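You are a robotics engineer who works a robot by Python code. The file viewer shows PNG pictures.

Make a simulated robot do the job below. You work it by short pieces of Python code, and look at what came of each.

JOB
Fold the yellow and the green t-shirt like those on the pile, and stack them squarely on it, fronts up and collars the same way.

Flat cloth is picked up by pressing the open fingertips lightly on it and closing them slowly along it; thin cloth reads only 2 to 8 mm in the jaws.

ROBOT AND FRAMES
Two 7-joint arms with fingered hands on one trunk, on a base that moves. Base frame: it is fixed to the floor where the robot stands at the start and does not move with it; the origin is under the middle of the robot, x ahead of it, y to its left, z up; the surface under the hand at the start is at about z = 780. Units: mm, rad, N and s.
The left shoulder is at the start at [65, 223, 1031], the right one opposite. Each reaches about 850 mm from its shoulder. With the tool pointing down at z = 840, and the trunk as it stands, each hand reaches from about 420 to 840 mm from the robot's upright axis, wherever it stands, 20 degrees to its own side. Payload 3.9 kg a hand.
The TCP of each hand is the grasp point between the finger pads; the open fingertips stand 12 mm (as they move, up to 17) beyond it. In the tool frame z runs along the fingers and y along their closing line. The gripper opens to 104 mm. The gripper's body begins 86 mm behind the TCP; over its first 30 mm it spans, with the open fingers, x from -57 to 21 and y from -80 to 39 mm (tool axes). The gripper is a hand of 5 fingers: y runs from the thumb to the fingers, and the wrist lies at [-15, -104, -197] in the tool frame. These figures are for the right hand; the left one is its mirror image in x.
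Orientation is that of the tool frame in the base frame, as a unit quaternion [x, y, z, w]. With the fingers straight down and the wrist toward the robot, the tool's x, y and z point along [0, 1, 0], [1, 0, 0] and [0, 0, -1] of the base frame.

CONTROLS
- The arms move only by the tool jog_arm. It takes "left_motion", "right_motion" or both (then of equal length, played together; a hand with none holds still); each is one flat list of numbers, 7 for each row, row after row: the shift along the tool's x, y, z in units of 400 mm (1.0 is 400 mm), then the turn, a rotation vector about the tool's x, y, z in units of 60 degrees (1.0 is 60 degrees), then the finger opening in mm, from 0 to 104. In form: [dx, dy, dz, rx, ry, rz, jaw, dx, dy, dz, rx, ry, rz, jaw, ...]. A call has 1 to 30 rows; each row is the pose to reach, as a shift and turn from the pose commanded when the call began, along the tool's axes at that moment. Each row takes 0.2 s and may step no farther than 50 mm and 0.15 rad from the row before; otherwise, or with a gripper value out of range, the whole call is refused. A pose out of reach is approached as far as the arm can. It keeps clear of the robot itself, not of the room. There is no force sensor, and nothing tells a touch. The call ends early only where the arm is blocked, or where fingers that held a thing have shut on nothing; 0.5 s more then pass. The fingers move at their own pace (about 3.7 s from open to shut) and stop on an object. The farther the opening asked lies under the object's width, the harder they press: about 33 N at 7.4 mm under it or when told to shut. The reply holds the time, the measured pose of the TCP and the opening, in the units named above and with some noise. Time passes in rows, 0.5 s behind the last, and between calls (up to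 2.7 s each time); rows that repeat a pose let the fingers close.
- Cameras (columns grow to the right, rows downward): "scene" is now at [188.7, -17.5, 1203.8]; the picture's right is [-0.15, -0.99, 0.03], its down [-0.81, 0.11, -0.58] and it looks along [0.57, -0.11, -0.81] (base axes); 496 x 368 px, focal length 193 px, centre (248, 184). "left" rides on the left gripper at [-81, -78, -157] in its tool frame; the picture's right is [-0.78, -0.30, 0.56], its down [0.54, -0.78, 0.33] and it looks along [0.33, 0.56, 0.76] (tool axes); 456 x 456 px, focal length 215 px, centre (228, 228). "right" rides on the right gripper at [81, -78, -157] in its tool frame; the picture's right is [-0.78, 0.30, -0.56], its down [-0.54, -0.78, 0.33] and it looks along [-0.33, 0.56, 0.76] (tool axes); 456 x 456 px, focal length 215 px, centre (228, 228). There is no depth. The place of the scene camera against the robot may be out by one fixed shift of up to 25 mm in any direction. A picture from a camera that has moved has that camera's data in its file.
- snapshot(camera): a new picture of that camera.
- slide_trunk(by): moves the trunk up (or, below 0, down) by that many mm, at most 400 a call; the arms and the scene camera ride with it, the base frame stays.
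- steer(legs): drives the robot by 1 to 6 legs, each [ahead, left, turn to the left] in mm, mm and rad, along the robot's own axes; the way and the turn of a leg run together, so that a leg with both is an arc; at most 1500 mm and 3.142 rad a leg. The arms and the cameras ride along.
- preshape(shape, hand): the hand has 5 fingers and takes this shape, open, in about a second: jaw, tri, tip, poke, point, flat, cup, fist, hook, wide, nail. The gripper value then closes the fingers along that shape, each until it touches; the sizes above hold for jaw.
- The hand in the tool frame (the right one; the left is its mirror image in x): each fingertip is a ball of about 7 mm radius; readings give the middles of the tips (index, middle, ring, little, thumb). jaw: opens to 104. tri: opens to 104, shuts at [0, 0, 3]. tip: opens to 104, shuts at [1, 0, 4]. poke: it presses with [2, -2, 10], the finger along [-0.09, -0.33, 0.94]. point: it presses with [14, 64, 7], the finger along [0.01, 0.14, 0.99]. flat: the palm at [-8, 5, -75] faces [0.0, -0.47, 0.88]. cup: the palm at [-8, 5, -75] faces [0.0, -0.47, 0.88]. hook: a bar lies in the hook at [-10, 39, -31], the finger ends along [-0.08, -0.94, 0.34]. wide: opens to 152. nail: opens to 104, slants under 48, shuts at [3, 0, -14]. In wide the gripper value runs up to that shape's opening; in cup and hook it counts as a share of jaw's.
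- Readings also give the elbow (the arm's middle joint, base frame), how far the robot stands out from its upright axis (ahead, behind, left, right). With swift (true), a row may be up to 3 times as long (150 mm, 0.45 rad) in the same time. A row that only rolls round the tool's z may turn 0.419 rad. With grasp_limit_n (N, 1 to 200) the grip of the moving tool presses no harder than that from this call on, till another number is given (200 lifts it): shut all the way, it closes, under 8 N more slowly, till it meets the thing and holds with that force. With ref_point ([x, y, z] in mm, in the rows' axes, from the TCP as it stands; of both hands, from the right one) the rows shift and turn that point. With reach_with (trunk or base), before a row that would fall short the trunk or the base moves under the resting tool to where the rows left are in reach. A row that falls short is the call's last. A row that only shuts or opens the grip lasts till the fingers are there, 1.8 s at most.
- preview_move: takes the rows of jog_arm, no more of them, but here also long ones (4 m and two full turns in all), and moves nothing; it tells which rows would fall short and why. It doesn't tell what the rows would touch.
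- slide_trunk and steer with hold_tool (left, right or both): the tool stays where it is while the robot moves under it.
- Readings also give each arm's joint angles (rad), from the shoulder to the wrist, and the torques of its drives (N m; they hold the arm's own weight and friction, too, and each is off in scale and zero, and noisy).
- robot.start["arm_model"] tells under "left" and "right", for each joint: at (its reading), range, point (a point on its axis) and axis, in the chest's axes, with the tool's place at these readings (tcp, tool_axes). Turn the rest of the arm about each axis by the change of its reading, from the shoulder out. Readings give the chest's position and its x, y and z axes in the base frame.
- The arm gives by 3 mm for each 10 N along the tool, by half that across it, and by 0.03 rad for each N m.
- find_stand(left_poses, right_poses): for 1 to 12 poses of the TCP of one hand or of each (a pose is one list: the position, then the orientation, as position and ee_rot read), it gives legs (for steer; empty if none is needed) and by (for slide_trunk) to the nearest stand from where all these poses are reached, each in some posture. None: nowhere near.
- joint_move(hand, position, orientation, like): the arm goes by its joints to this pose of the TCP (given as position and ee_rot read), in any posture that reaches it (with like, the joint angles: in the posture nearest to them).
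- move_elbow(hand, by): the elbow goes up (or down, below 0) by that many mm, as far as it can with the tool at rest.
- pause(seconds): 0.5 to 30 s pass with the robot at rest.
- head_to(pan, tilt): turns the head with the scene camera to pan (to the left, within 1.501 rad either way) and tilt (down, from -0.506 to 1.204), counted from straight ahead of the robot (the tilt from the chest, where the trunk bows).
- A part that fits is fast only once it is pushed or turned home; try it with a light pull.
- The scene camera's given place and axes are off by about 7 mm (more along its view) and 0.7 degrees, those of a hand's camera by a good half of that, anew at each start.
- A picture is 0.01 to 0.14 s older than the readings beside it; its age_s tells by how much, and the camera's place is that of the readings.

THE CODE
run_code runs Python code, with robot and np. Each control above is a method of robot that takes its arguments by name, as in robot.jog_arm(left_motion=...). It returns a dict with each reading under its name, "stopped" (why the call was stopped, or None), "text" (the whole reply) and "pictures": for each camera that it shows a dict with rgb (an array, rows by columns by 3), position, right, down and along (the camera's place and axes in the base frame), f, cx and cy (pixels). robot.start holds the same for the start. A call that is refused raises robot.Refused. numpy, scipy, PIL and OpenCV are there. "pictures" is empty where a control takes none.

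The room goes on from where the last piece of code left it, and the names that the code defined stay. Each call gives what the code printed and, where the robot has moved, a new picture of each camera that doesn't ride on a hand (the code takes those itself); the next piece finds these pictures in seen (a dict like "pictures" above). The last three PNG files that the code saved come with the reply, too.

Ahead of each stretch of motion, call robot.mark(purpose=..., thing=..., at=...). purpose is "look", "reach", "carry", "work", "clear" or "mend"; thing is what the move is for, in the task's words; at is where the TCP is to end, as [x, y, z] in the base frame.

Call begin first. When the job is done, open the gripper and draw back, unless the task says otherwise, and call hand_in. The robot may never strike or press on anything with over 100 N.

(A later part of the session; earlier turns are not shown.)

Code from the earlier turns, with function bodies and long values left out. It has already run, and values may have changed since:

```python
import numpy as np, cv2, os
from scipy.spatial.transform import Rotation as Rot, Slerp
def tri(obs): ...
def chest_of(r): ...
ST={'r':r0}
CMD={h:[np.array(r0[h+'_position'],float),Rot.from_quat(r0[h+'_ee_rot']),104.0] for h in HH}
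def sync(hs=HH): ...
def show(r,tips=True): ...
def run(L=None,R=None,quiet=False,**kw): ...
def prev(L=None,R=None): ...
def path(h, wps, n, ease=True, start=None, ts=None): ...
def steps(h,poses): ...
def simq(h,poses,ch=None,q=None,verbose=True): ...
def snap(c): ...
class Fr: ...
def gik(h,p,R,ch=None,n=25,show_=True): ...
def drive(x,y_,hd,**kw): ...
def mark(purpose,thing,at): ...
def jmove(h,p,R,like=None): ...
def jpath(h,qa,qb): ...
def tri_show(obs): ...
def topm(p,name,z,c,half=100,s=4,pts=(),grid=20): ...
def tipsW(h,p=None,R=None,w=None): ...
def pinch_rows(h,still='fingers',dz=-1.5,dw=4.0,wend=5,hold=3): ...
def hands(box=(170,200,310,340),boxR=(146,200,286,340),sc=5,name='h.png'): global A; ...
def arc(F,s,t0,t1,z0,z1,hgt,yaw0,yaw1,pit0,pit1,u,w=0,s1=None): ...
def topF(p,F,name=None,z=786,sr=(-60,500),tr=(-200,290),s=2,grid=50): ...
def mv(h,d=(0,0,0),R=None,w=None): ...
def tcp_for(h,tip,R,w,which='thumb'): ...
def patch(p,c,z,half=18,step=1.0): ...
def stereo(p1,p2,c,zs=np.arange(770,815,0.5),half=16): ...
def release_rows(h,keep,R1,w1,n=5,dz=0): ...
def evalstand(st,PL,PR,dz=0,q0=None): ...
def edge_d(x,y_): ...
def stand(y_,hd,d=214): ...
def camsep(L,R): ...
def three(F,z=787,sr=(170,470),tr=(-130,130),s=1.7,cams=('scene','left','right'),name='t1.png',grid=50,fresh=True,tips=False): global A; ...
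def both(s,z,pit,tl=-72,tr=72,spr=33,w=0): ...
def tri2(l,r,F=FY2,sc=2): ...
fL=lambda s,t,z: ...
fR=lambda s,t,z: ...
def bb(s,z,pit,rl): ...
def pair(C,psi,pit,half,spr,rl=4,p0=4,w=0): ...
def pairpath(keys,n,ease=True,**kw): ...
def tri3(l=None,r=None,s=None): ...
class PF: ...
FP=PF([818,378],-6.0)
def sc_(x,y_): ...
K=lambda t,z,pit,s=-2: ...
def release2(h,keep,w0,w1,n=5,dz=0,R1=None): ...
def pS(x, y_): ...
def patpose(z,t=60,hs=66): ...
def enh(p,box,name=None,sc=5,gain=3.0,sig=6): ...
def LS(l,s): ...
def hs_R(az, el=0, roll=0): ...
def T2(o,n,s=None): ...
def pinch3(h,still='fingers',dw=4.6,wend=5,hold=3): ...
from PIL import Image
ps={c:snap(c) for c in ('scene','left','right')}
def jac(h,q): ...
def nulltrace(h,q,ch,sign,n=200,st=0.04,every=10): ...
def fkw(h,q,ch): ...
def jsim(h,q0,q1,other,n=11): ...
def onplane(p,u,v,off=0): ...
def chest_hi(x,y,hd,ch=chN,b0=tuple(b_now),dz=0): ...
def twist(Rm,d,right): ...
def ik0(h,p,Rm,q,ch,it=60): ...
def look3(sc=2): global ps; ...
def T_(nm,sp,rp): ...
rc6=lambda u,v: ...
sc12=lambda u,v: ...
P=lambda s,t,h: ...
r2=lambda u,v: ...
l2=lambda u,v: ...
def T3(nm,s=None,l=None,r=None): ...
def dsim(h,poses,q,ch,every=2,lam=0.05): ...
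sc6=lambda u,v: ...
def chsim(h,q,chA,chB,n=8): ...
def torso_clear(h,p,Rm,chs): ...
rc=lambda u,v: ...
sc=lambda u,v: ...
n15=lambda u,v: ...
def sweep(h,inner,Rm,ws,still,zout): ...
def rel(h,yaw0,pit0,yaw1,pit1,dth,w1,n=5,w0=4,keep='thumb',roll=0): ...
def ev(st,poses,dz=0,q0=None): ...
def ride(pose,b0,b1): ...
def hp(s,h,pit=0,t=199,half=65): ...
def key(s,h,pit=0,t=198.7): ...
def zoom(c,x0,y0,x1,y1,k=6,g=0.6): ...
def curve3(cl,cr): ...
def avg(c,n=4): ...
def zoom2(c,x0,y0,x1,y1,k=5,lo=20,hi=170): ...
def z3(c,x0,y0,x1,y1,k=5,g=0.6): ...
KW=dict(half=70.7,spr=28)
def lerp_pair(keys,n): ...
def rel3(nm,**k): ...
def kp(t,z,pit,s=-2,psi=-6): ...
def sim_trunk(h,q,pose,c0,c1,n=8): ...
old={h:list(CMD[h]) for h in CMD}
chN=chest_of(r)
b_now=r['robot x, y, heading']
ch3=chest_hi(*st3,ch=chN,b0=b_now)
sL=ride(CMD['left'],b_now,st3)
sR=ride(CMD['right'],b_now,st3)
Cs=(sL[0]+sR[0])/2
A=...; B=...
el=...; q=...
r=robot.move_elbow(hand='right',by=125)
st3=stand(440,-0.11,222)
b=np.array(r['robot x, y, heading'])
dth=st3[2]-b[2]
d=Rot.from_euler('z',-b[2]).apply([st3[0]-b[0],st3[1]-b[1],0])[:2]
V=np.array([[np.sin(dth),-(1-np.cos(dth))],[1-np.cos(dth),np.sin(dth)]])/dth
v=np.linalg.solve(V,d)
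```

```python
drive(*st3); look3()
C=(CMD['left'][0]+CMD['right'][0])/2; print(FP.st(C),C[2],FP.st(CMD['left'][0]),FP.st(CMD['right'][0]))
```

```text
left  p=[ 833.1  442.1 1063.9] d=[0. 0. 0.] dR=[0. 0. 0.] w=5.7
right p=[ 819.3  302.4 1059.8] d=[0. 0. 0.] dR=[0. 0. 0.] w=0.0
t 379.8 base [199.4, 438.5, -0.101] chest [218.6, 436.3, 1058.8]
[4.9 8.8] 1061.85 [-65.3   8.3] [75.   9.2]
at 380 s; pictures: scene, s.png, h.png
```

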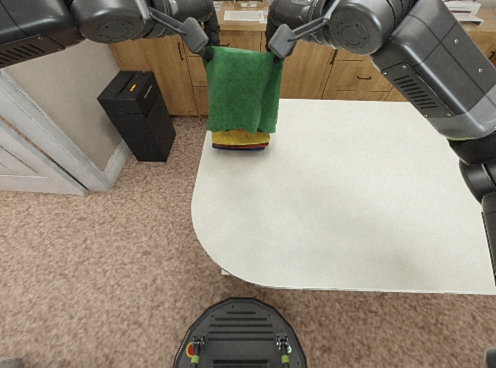

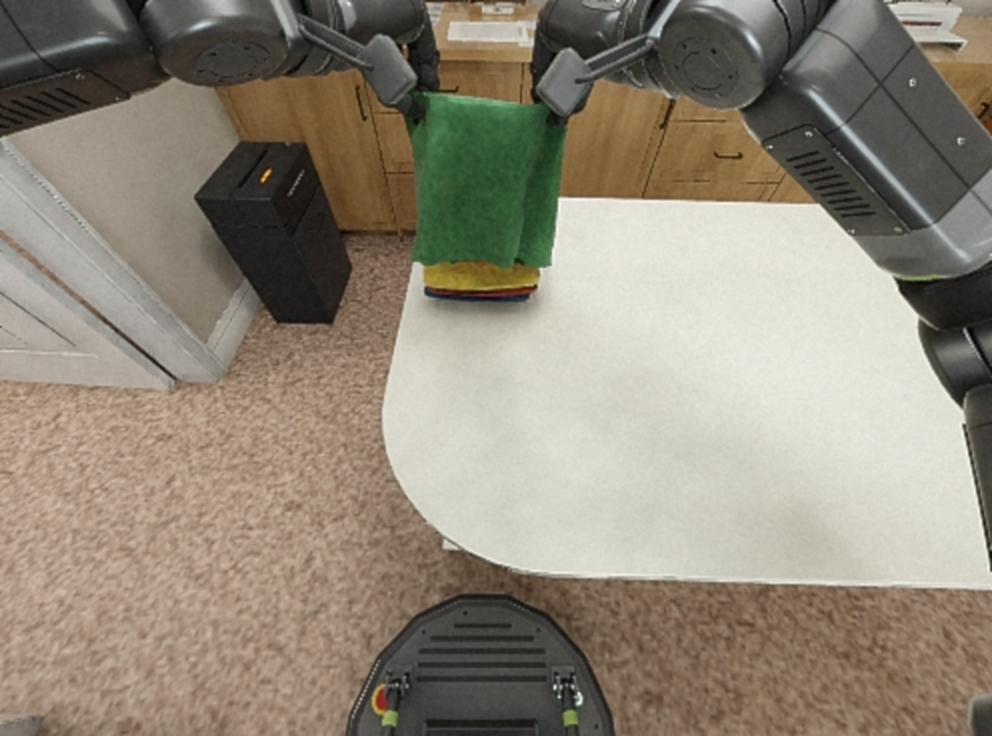

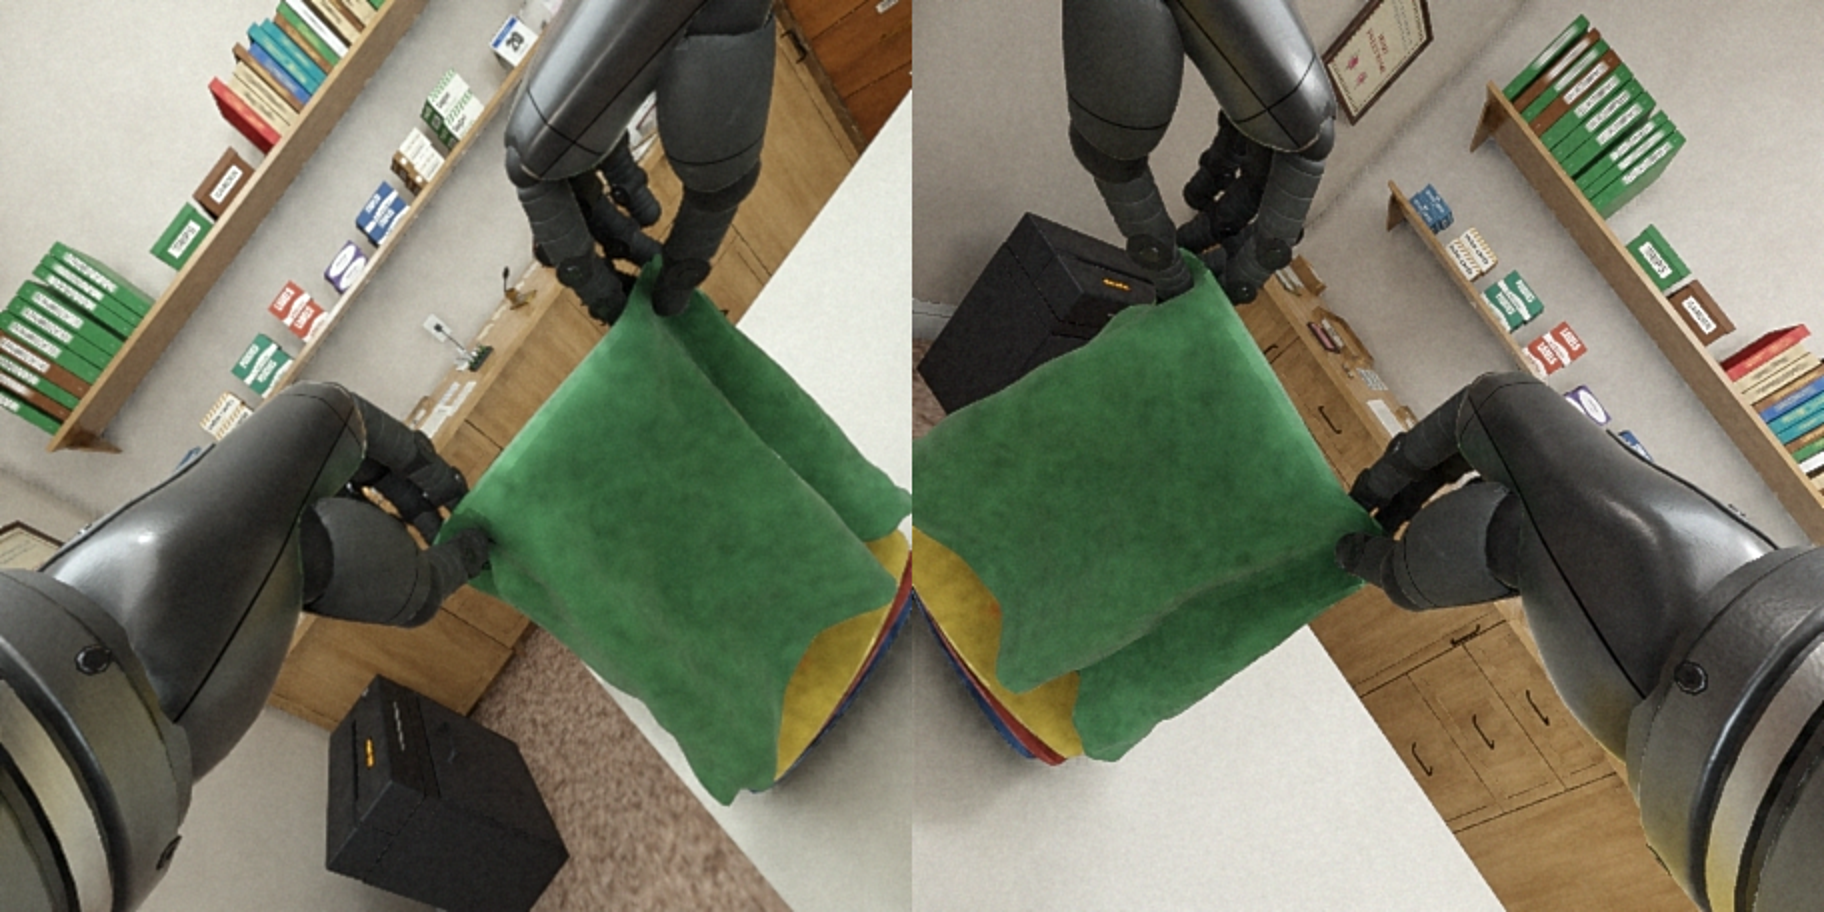

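```python
r=ST['r']; ch=chest_of(r)
ims=[topF(ps['scene'],FP,None,z,(-150,150),(-80,100),2,25) for z in (790,815)]
Image.fromarray(np.hstack(ims)).save('t.png')
def kq(t,z,pit,s=-2,psi=-6,dz=-4,half=70.3): return list(FP.p(s,t,z))+[psi,pit,half,28,4,4,0,0,dz]
k0=list(C)+[np.degrees(r['robot x, y, heading'][2]),30,70.6,28,4,4,0,0,-4]
A,B=lerp_pair([k0,kq(120,1068,30),kq(205,1064,32),kq(236,1052,34)],14)
print(steps('left',A),steps('right',B))
dsim('left',A,r['left_joint angles'],ch,7); dsim('right',B,r['right_joint angles'],ch,7)
pv=prev(A,B)
rel3=lambda nm,**k:(lambda X,res:print(nm,np.round(FP.st(X)),round(X[2]),np.round(res,1).tolist()))(*tri([(ps[c],*q) for c,q in k.items()]))
rel3('left corner',scene=(206.5,130),left=l2(727,805)); rel3('right corner',scene=(275,132),right=r2(1115,761))
```

```text
(np.float64(21.40557554916312), 0.01384321415654066) (np.float64(21.40557554916312), 0.013843214156540672)
left 6 [ 2.01  0.46 -1.6   1.23  1.18 -0.67  0.44] 0.0 [ 581.  753. 1133.]
left 13 [ 1.89 -0.05 -1.29  0.13  1.72 -0.54 -0.63] 0.009 [ 595.  587. 1108.]
right 6 [ 1.7   0.38 -1.05  1.24  0.88 -0.94  0.26] 0.0 [ 532.   75. 1052.]
right 13 [ 1.86 -0.07 -0.88  0.13  1.28 -0.56 -0.61] 0.004 [ 558.  218. 1106.]
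left hand would fall short: row 14 (row 14: the arm is stretched; short by 4.0 mm and 0.0 rad; the last pose is in reach with the trunk moved by -50.0 mm; with reach_with the robot looks for a place from which the rows are in reach)
left fingertips at the last pose, as now bent (base frame): [[1068.0, 413.0, 1056.0], [1075.0, 430.0, 1059.0], [1077.0, 446.0, 1062.0], [1080.0, 459.0, 1077.0], [1056.0, 425.0, 1050.0]]
right fingertips at the last pose, as now bent (base frame): [[1053.0, 296.0, 1049.0], [1059.0, 279.0, 1052.0], [1055.0, 260.0, 1056.0], [1054.0, 247.0, 1070.0], [1041.0, 282.0, 1042.0]]
left corner [-91. -40.] 899 [[-0.5, -0.0], [0.6, -1.2]]
right corner [98. -7.] 867 [[-0.0, -0.0], [0.0, 0.1]]
at 383 s; pictures: scene, t.png
```

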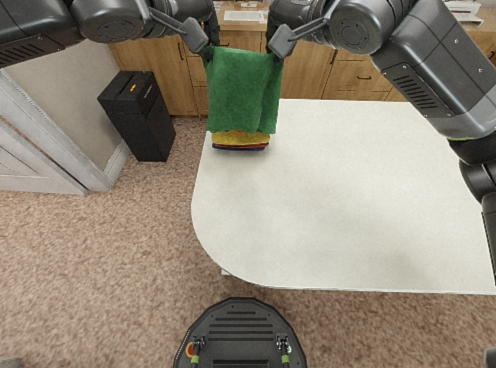

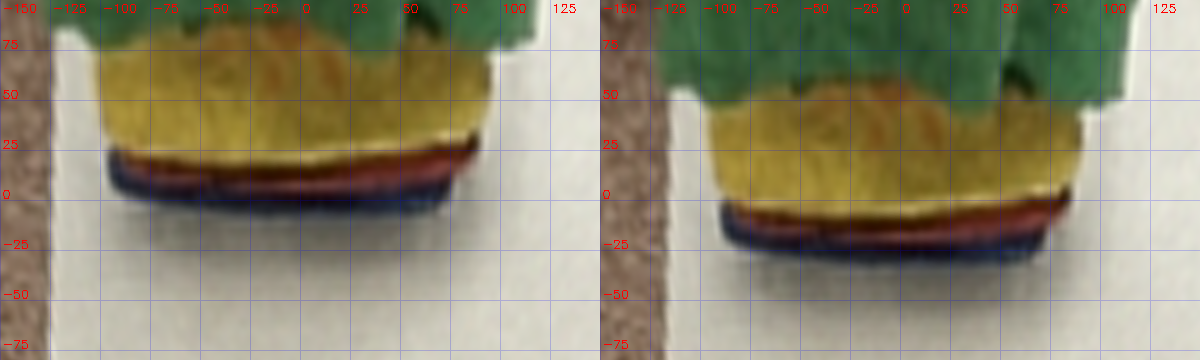

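```python
A,B=lerp_pair([k0,kq(120,1068,34,-1),kq(200,1066,39,-1),kq(229,1056,42,-1)],14)
dsim('left',A,r['left_joint angles'],ch,7); dsim('right',B,r['right_joint angles'],ch,7)
pv=prev(A,B)
if 'every row is in reach' in pv['text']:
    run(A,B); look3()
```

```text
left 6 [ 2.    0.49 -1.61  1.31  1.02 -0.63  0.57] 0.0 [ 579.  763. 1128.]
left 13 [ 1.87  0.19 -1.56  0.63  1.4  -0.33 -0.06] 0.0 [ 603.  664. 1097.]
right 6 [ 1.67  0.42 -1.05  1.32  0.8  -0.9   0.32] 0.0 [ 527.   65. 1042.]
right 13 [ 1.72  0.15 -1.06  0.65  1.   -0.48 -0.14] 0.0 [ 555.  147. 1056.]
every row is in reach
left fingertips at the last pose, as now bent (base frame): [[1061.0, 413.0, 1062.0], [1067.0, 430.0, 1065.0], [1068.0, 446.0, 1068.0], [1070.0, 459.0, 1083.0], [1049.0, 425.0, 1053.0]]
right fingertips at the last pose, as now bent (base frame): [[1047.0, 295.0, 1054.0], [1051.0, 279.0, 1058.0], [1047.0, 260.0, 1061.0], [1044.0, 247.0, 1075.0], [1036.0, 282.0, 1046.0]]
left  p=[1055.   425.3 1058.5] d=[1.8 0.3 0.5] dR=[-0.001 -0.002  0.004] w=5.6
   tips(tool) i,m,t [[-4.8, 12.9, 4.7], [10.5, 8.9, 3.8], [-4.4, -5.3, 0.8]]  low z [1055.1 1057.3 1062.  1075.9 1046.4]  q [1.871, 0.201, -1.536, 0.66, 1.335, -0.34, -0.005]  tau [16.8, 2.59, 4.53, -0.59, -0.04, 1.1, -0.03]
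right p=[1039.2  285.1 1053.8] d=[ 0.7 -0.  -0.2] dR=[-0.     0.001  0.002] w=0.0
   tips(tool) i,m,t [[7.2, 9.1, 6.2], [-12.6, 7.3, 6.1], [0.0, -8.0, 4.7]]  low z [1046.3 1050.4 1054.  1067.8 1038.3]  q [1.714, 0.164, -1.051, 0.684, 0.977, -0.494, -0.112]  tau [20.94, 1.85, 5.34, 2.54, -0.37, 1.03, -0.07]
t 389.0 base [199.4, 438.5, -0.101] chest [220.6, 436.4, 1058.3]
at 389 s; pictures: scene, s.png, h.png
```

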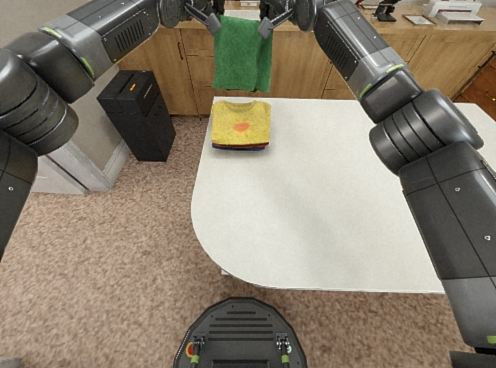

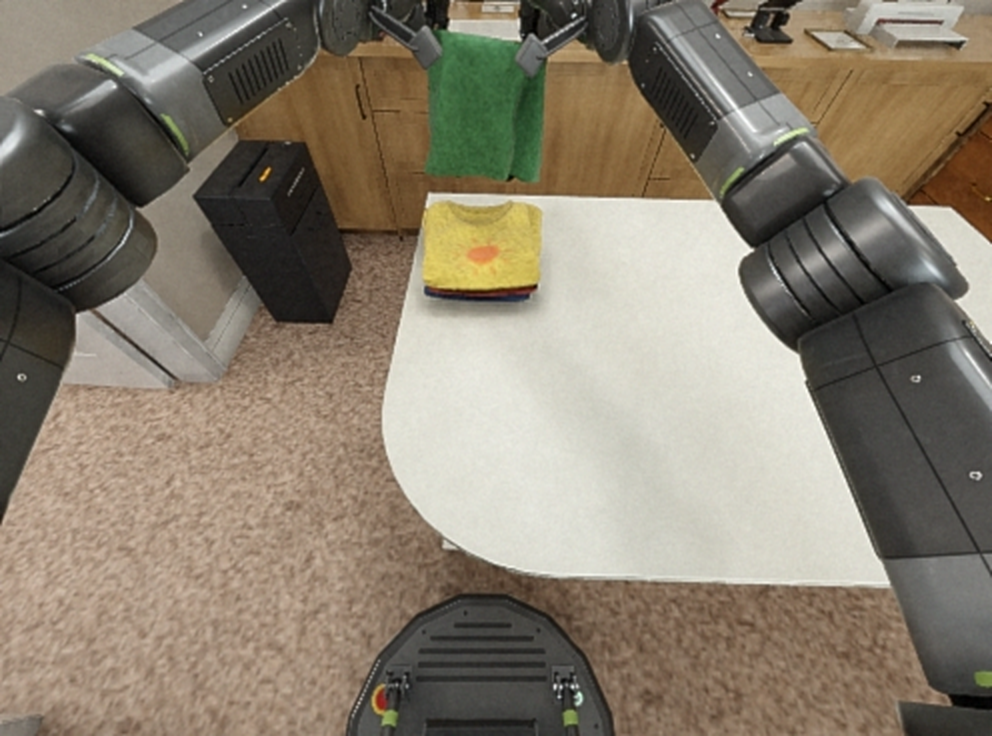

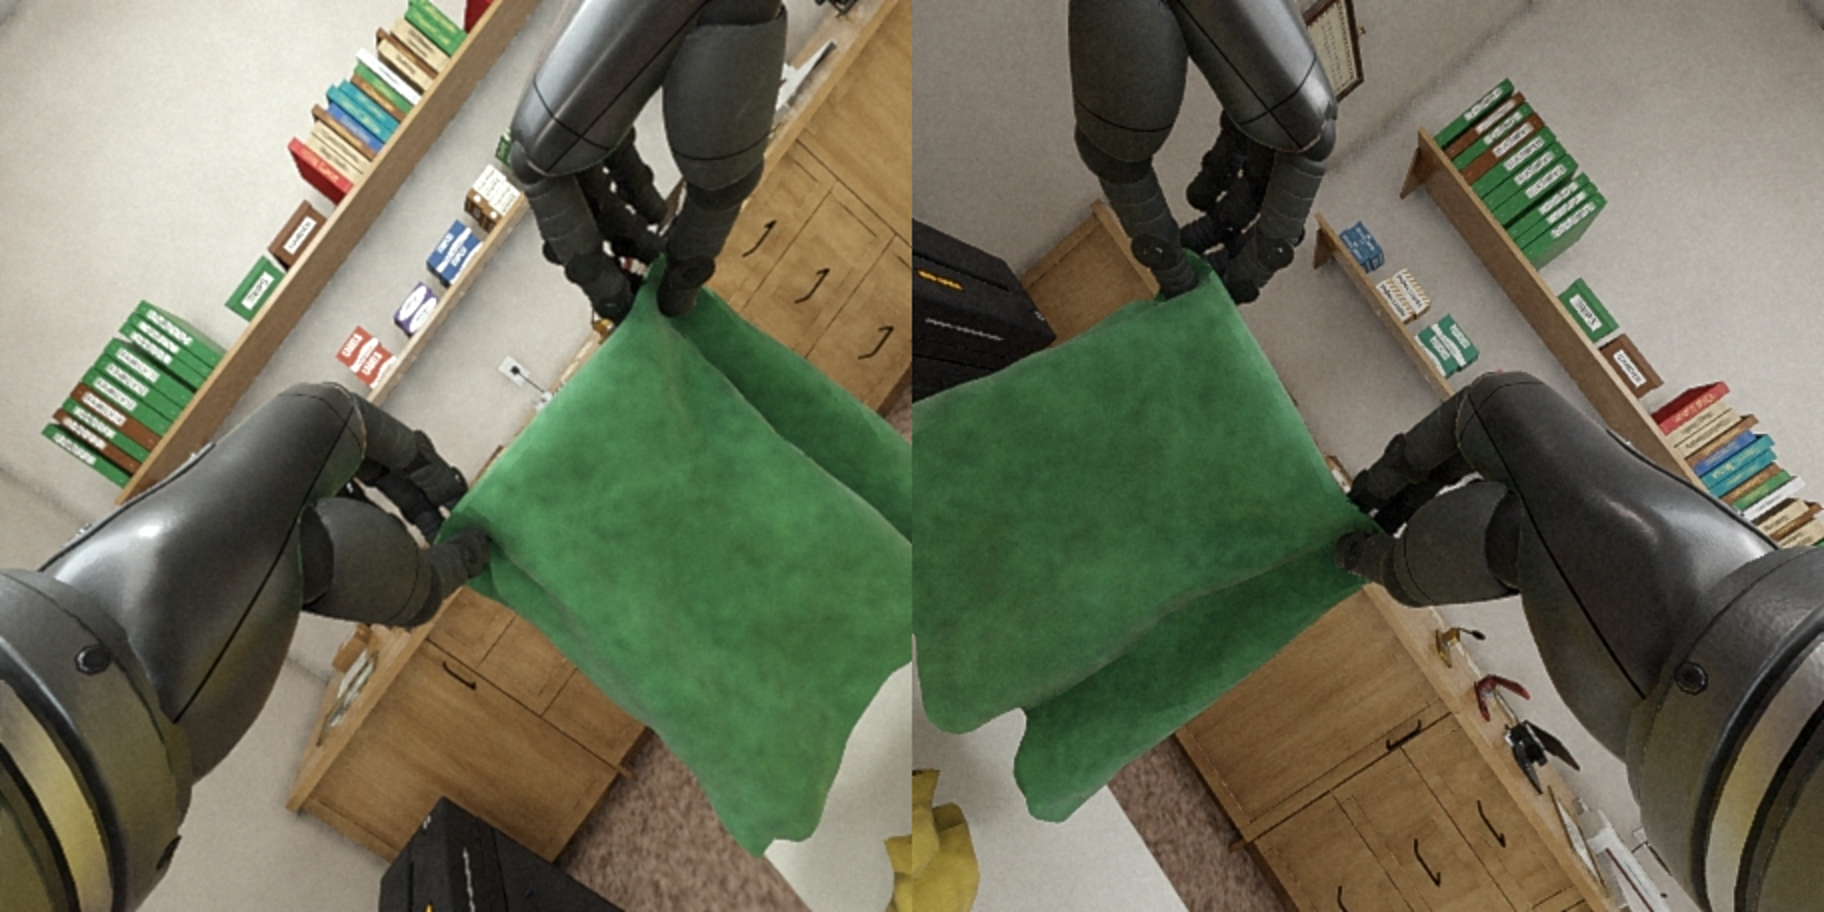

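```python
rel3('left corner',scene=(213.5,87),left=l2(762,858)); rel3('right corner',scene=(269.5,90.5),right=r2(1058,822)); rel3('flute',scene=(253,90.5),right=r2(950,735))
rel3('yellow far right',scene=(270.5,103.5),right=r2(965,815))
z3('scene',190,0,300,160,6).save('z.png')
```

```text
left corner [-100.  199.] 882 [[-0.6, -0.1], [1.4, -1.8]]
right corner [ 93. 214.] 864 [[-0.5, 0.0], [1.2, 1.5]]
flute [ 35. 190.] 878 [[-0.4, -0.1], [0.5, 1.7]]
yellow far right [ 84. 216.] 816 [[-5.2, -0.9], [7.1, 21.0]]
at 389 s; pictures: z.png
```

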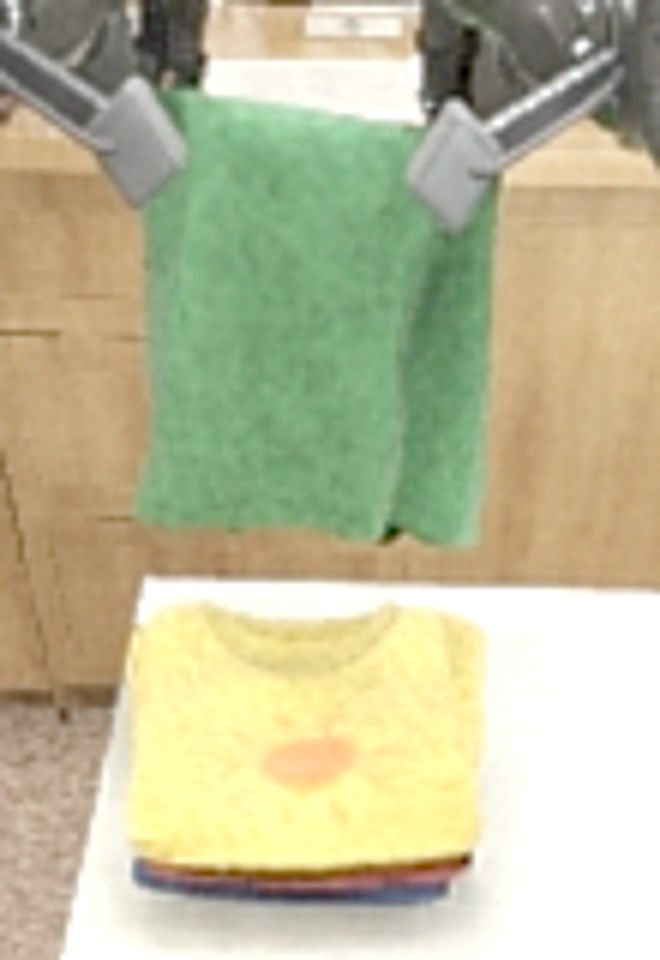

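```python
tp=np.r_[FP.b,0]
def kq2(t,z,pit,off,s=-1,half=69.5): return list(FP.p(s,t,z))+[-6,pit,half,28,4,4]+list(off)
ks=[kq(229,1056,42,-1),kq2(227,1026,42,[0,0,6]),kq2(185,1009,38,-tp*1+[0,0,7]),kq2(138,985,33,-tp*3+[0,0,6]),kq2(90,947,29,-tp*5+[0,0,4]),kq2(50,905,28,-tp*7+[0,0,2]),kq2(22,872,30,-tp*8)]
A,B=lerp_pair(ks,26)
print(steps('left',A),steps('right',B))
r=ST['r']; ch=chest_of(r); dsim('left',A,r['left_joint angles'],ch,9); dsim('right',B,r['right_joint angles'],ch,13)
run(A,B); look3(); print(ST['r']['left_elbow'],ST['r']['right_elbow'])
ims=[topF(ps[c],FP,None,850,(-150,150),(-60,270),2,25) for c in ('scene','left','right')]
Image.fromarray(np.hstack(ims)).save('t.png')
```

```text
(np.float64(14.393860903300979), 0.02414605364785242) (np.float64(14.920512923067486), 0.024146053647852404)
left 8 [ 1.8   0.4  -1.53  1.1   0.88 -0.48  0.51] 0.0 [ 599.  732. 1071.]
left 17 [ 1.69  0.6  -1.51  1.57  0.67 -0.71  0.79] 0.0 [ 577.  794. 1040.]
right 12 [ 1.5   0.43 -1.05  1.36  0.7  -0.83  0.36] 0.0 [521.  62. 991.]
right 25 [ 1.2   0.6  -1.06  1.82  0.38 -0.92  0.65] 0.0 [463.  18. 917.]
left  p=[851.8 445.3 871.8] d=[ 0.6 -0.1 -0.2] dR=[ 0.004 -0.001  0.003] w=5.3
   tips(tool) i,m,t [[-4.8, 12.9, 4.7], [10.5, 8.9, 3.8], [-4.4, -5.3, 0.8]]  low z [866.4 867.9 872.3 885.7 860.7]  q [1.538, 0.677, -1.503, 1.78, 0.374, -0.773, 0.99]  tau [12.84, 2.11, 7.63, 0.34, -0.36, 0.19, -0.08]
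right p=[828.8 308.6 872.2] d=[0.1 0.6 0.2] dR=[ 0.002  0.002 -0.002] w=0.0
   tips(tool) i,m,t [[7.2, 9.1, 6.2], [-11.4, 8.2, 6.1], [-0.2, -9.0, 4.3]]  low z [863.2 866.1 869.6 883.8 857.1]  q [1.197, 0.593, -1.058, 1.817, 0.377, -0.927, 0.651]  tau [14.94, 1.97, 7.56, 2.69, -0.7, 0.28, 0.07]
t 396.6 base [199.4, 438.5, -0.101] chest [218.7, 436.4, 1058.8]
[558.0, 817.0, 1001.0] [462.0, 18.0, 917.0]
at 397 s; pictures: scene, s.png, h.png, t.png
```

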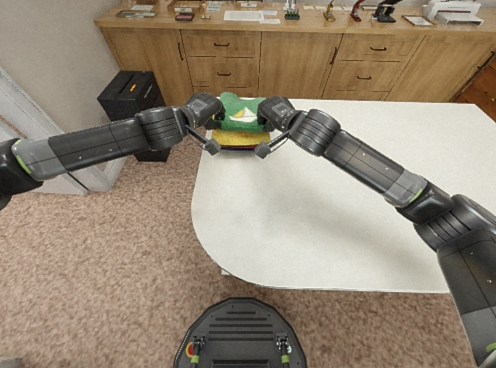

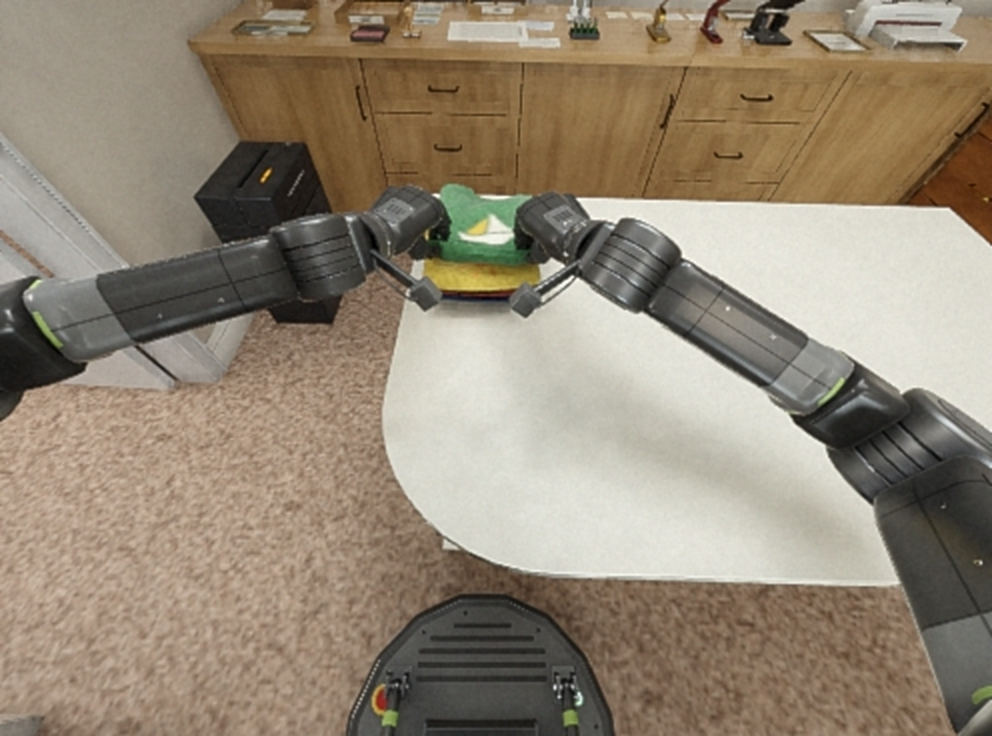

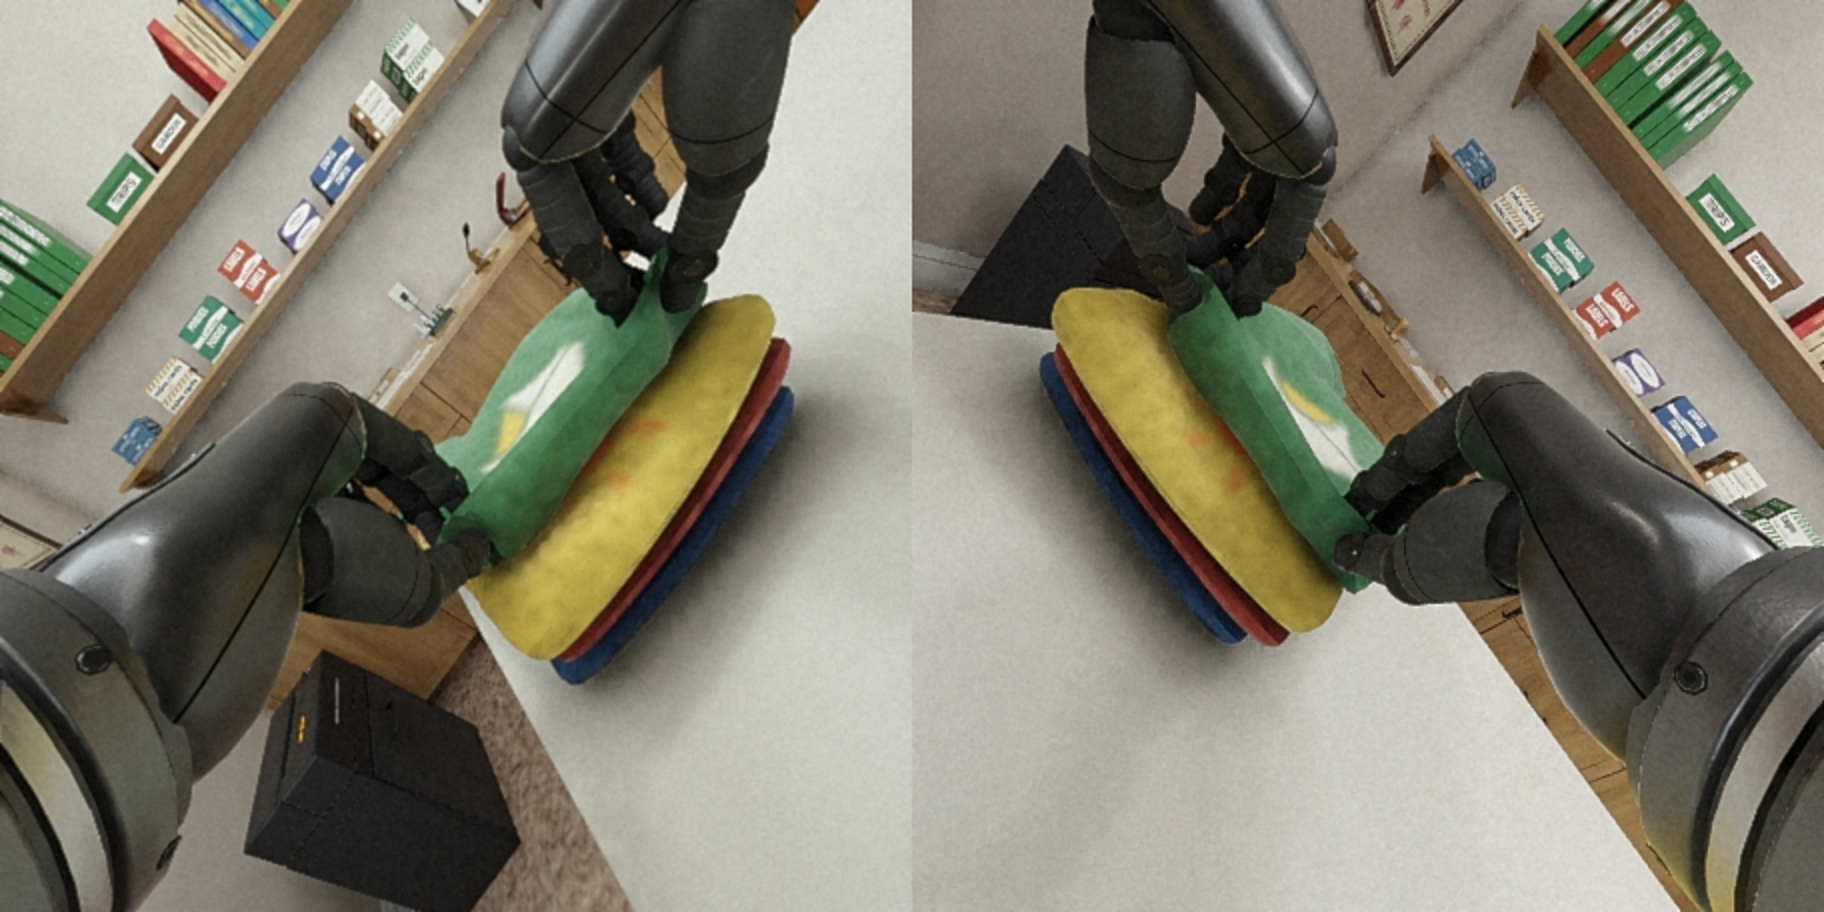

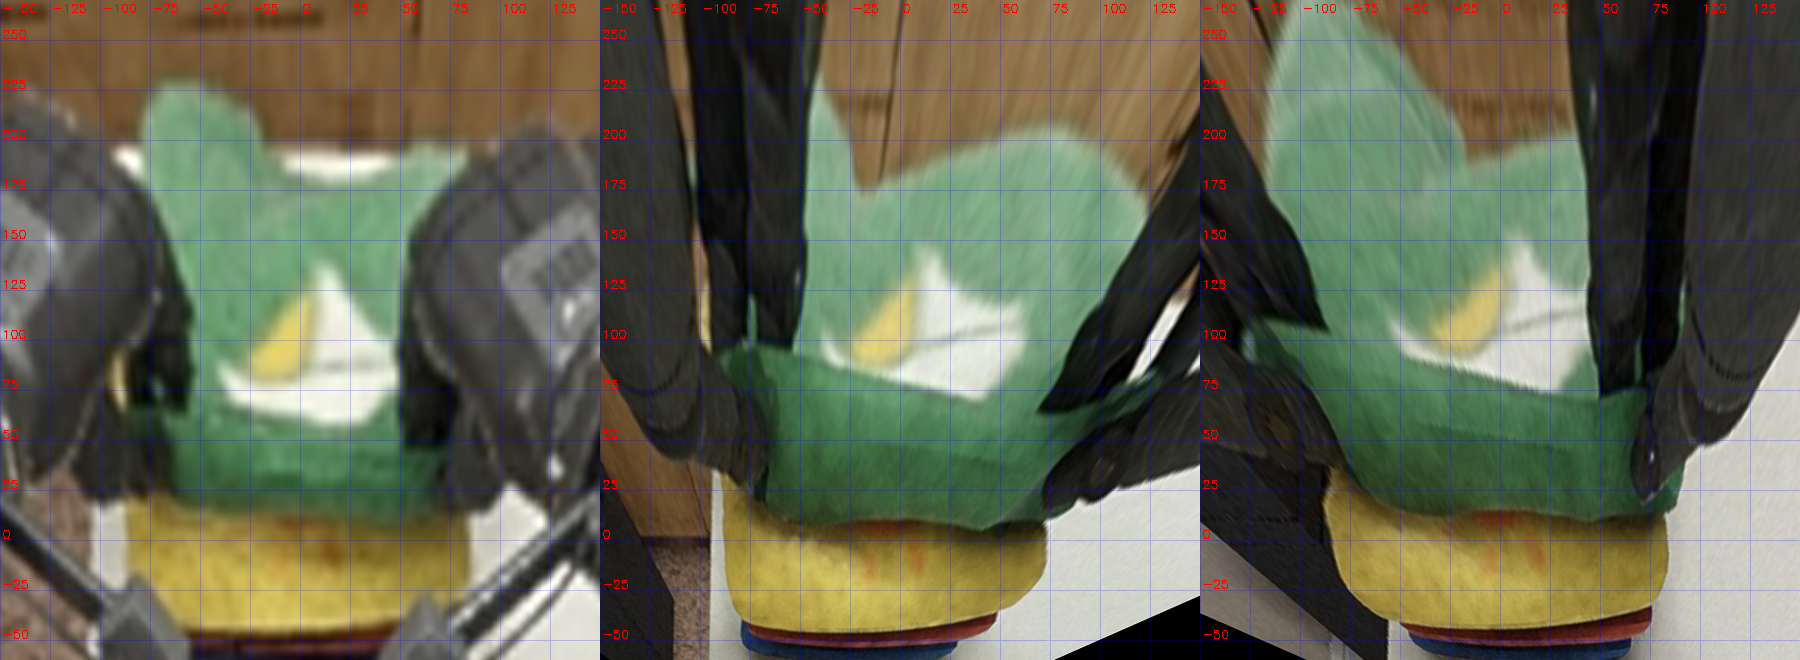

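```python
for c in ('left','right','scene'): ps[c]=avg(c,6)
def z4(c,x0,y0,x1,y1,k=5,g=0.9):
    a=ps[c]['rgb'][y0:y1,x0:x1].astype(float)/255
    return Image.fromarray((np.clip(a*1.1,0,1)**g*255).astype(np.uint8)).resize(((x1-x0)*k,(y1-y0)*k),Image.BICUBIC)
z4('scene',200,80,285,160,12).save('z.png')
Image.fromarray(np.hstack([z4('left',200,120,360,290,5),z4('right',110,125,270,295,5)])).save('z2.png')
rel3('sail top',scene=(245.5,106.5),left=l2(499,410),right=r2(1318,422))
rel3('hump',scene=(227,92),right=r2(1305,318))
print(ps['scene']['position'],FP.st(ps['scene']['position']),[ (FP.st(ps[c]['position']),ps[c]['position'][2]) for c in ('left','right')])
```

```text
sail top [  4. 125.] 854 [[-2.4, 1.7], [2.6, 1.1], [8.1, 0.3]]
hump [-58. 138.] 889 [[-3.0, 3.6], [10.3, 1.9]]
[ 372.677  408.938 1236.342] [  15.8 -446.1] [(array([ -49.9, -149.6]), np.float64(950.6)), (array([  47.8, -156.9]), np.float64(952.5))]
at 398 s; pictures: z.png, z2.png
```

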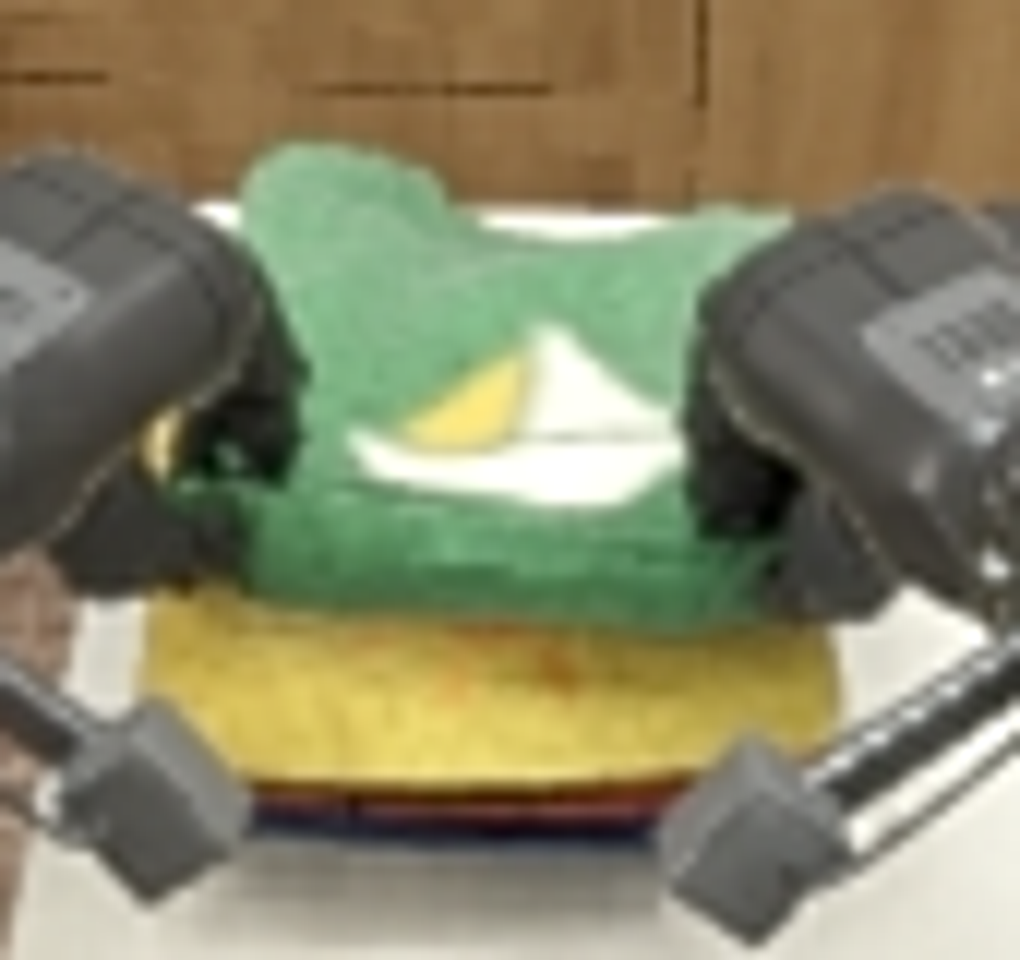

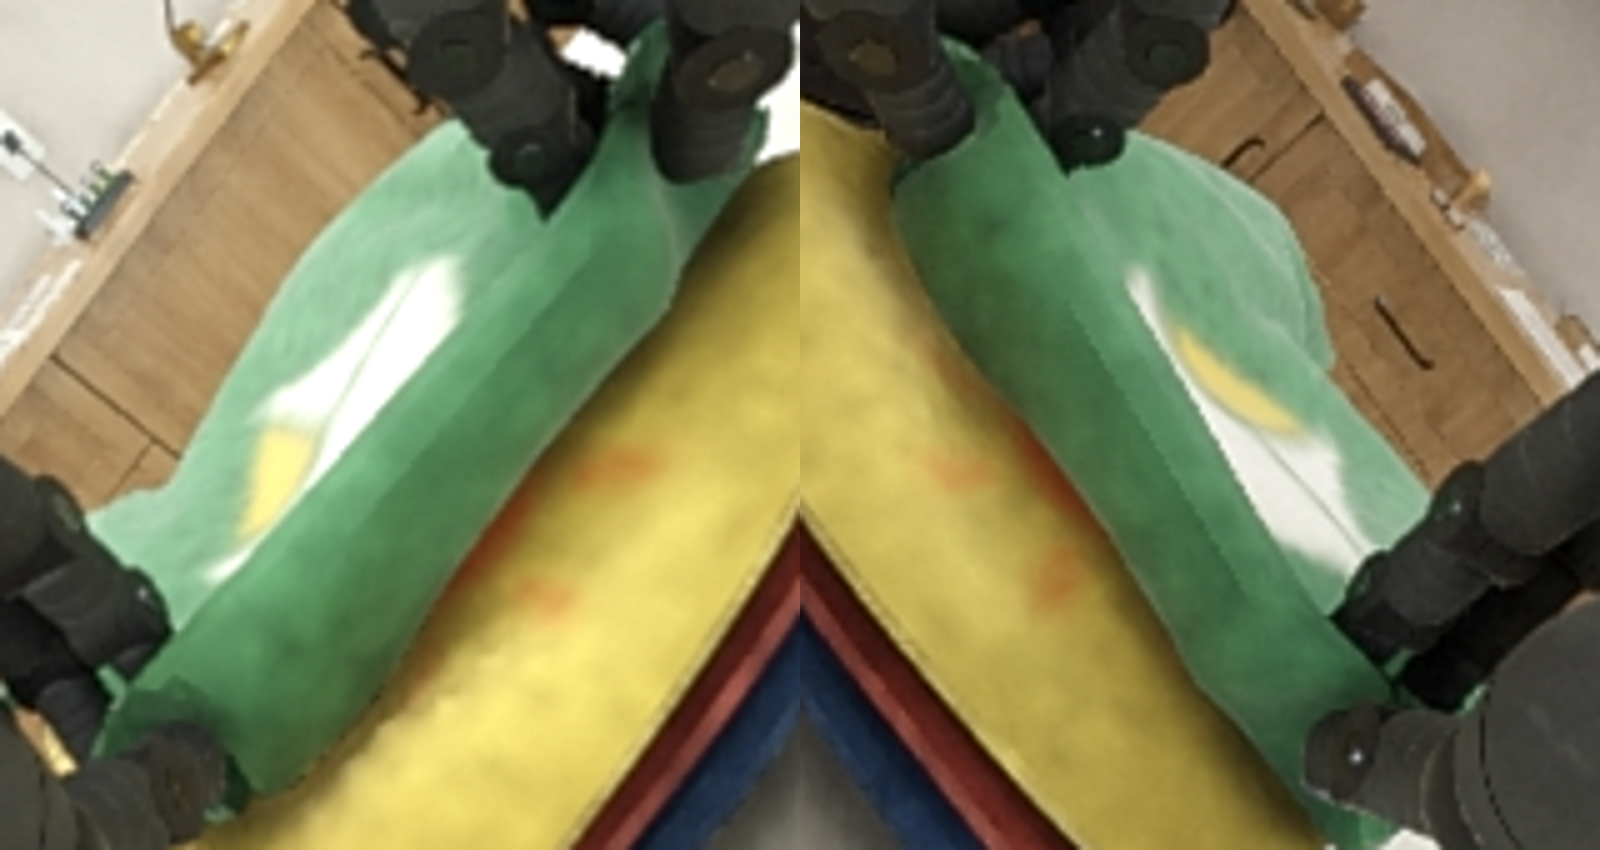

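```python
A,B=lerp_pair([kq2(22,872,30,-tp*8),kq2(18,866,30,-tp*8),kq2(15,863,30,-tp*8)],3)
run(A,B,quiet=True)
A=release2('left','thumb',6,36,6); B=release2('right','thumb',2,36,6)
A+=path('left',[(A[-1][0]-tp*62+[0,0,3],A[-1][1],40),(A[-1][0]-tp*72+[0,0,50],A[-1][1],50)],10,start=A[-1])
B+=path('right',[(B[-1][0]-tp*62+[0,0,3],B[-1][1],40),(B[-1][0]-tp*72+[0,0,50],B[-1][1],50)],10,start=B[-1])
print(steps('left',A),steps('right',B),[int(camsep(a,b_)) for a,b_ in zip(A,B)])
mark('clear','green t-shirt',A[-1][0])
run(A,B); look3(); print(ST['r']['left_elbow'],ST['r']['right_elbow'])
for c in ('left','right','scene'): ps[c]=avg(c,4)
z4('scene',200,80,285,160,12).save('z.png')
```

```text
(np.float64(13.902772714693866), 0.0) (np.float64(13.902772714693866), 0.0) [97, 95, 92, 90, 87, 85, 85, 85, 85, 85, 85, 85, 85, 85, 85, 85]
left  p=[782.6 445.6 920.1] d=[-0.2  0.1 -0.4] dR=[ 0.005 -0.001  0.001] w=48.8
   tips(tool) i,m,t [[-6.1, 31.9, 4.1], [10.8, 32.5, 3.9], [0.0, -32.3, 2.7]]  low z [924.4 928.  935.4 948.1 894.7]  q [1.607, 0.75, -1.464, 2.066, 0.436, -0.997, 1.026]  tau [11.76, 1.81, 7.95, 1.18, -0.38, 0.28, -0.06]
right p=[762.9 323.2 921.3] d=[-0.4  0.3 -0.2] dR=[ 0.002  0.002 -0.002] w=49.1
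   tips(tool) i,m,t [[6.2, 31.1, 4.1], [-10.7, 32.7, 4.3], [-0.4, -33.2, 3.0]]  low z [925.3 928.8 935.1 949.3 895.2]  q [1.227, 0.632, -1.009, 2.089, 0.41, -1.176, 0.712]  tau [14.23, 0.71, 7.29, 2.08, -0.84, 0.58, 0.0]
t 402.2 base [199.4, 438.5, -0.101] chest [218.3, 436.6, 1058.3]
[548.0, 838.0, 1022.0] [459.0, 8.0, 928.0]
at 402 s; pictures: scene, s.png, h.png, z.png
```

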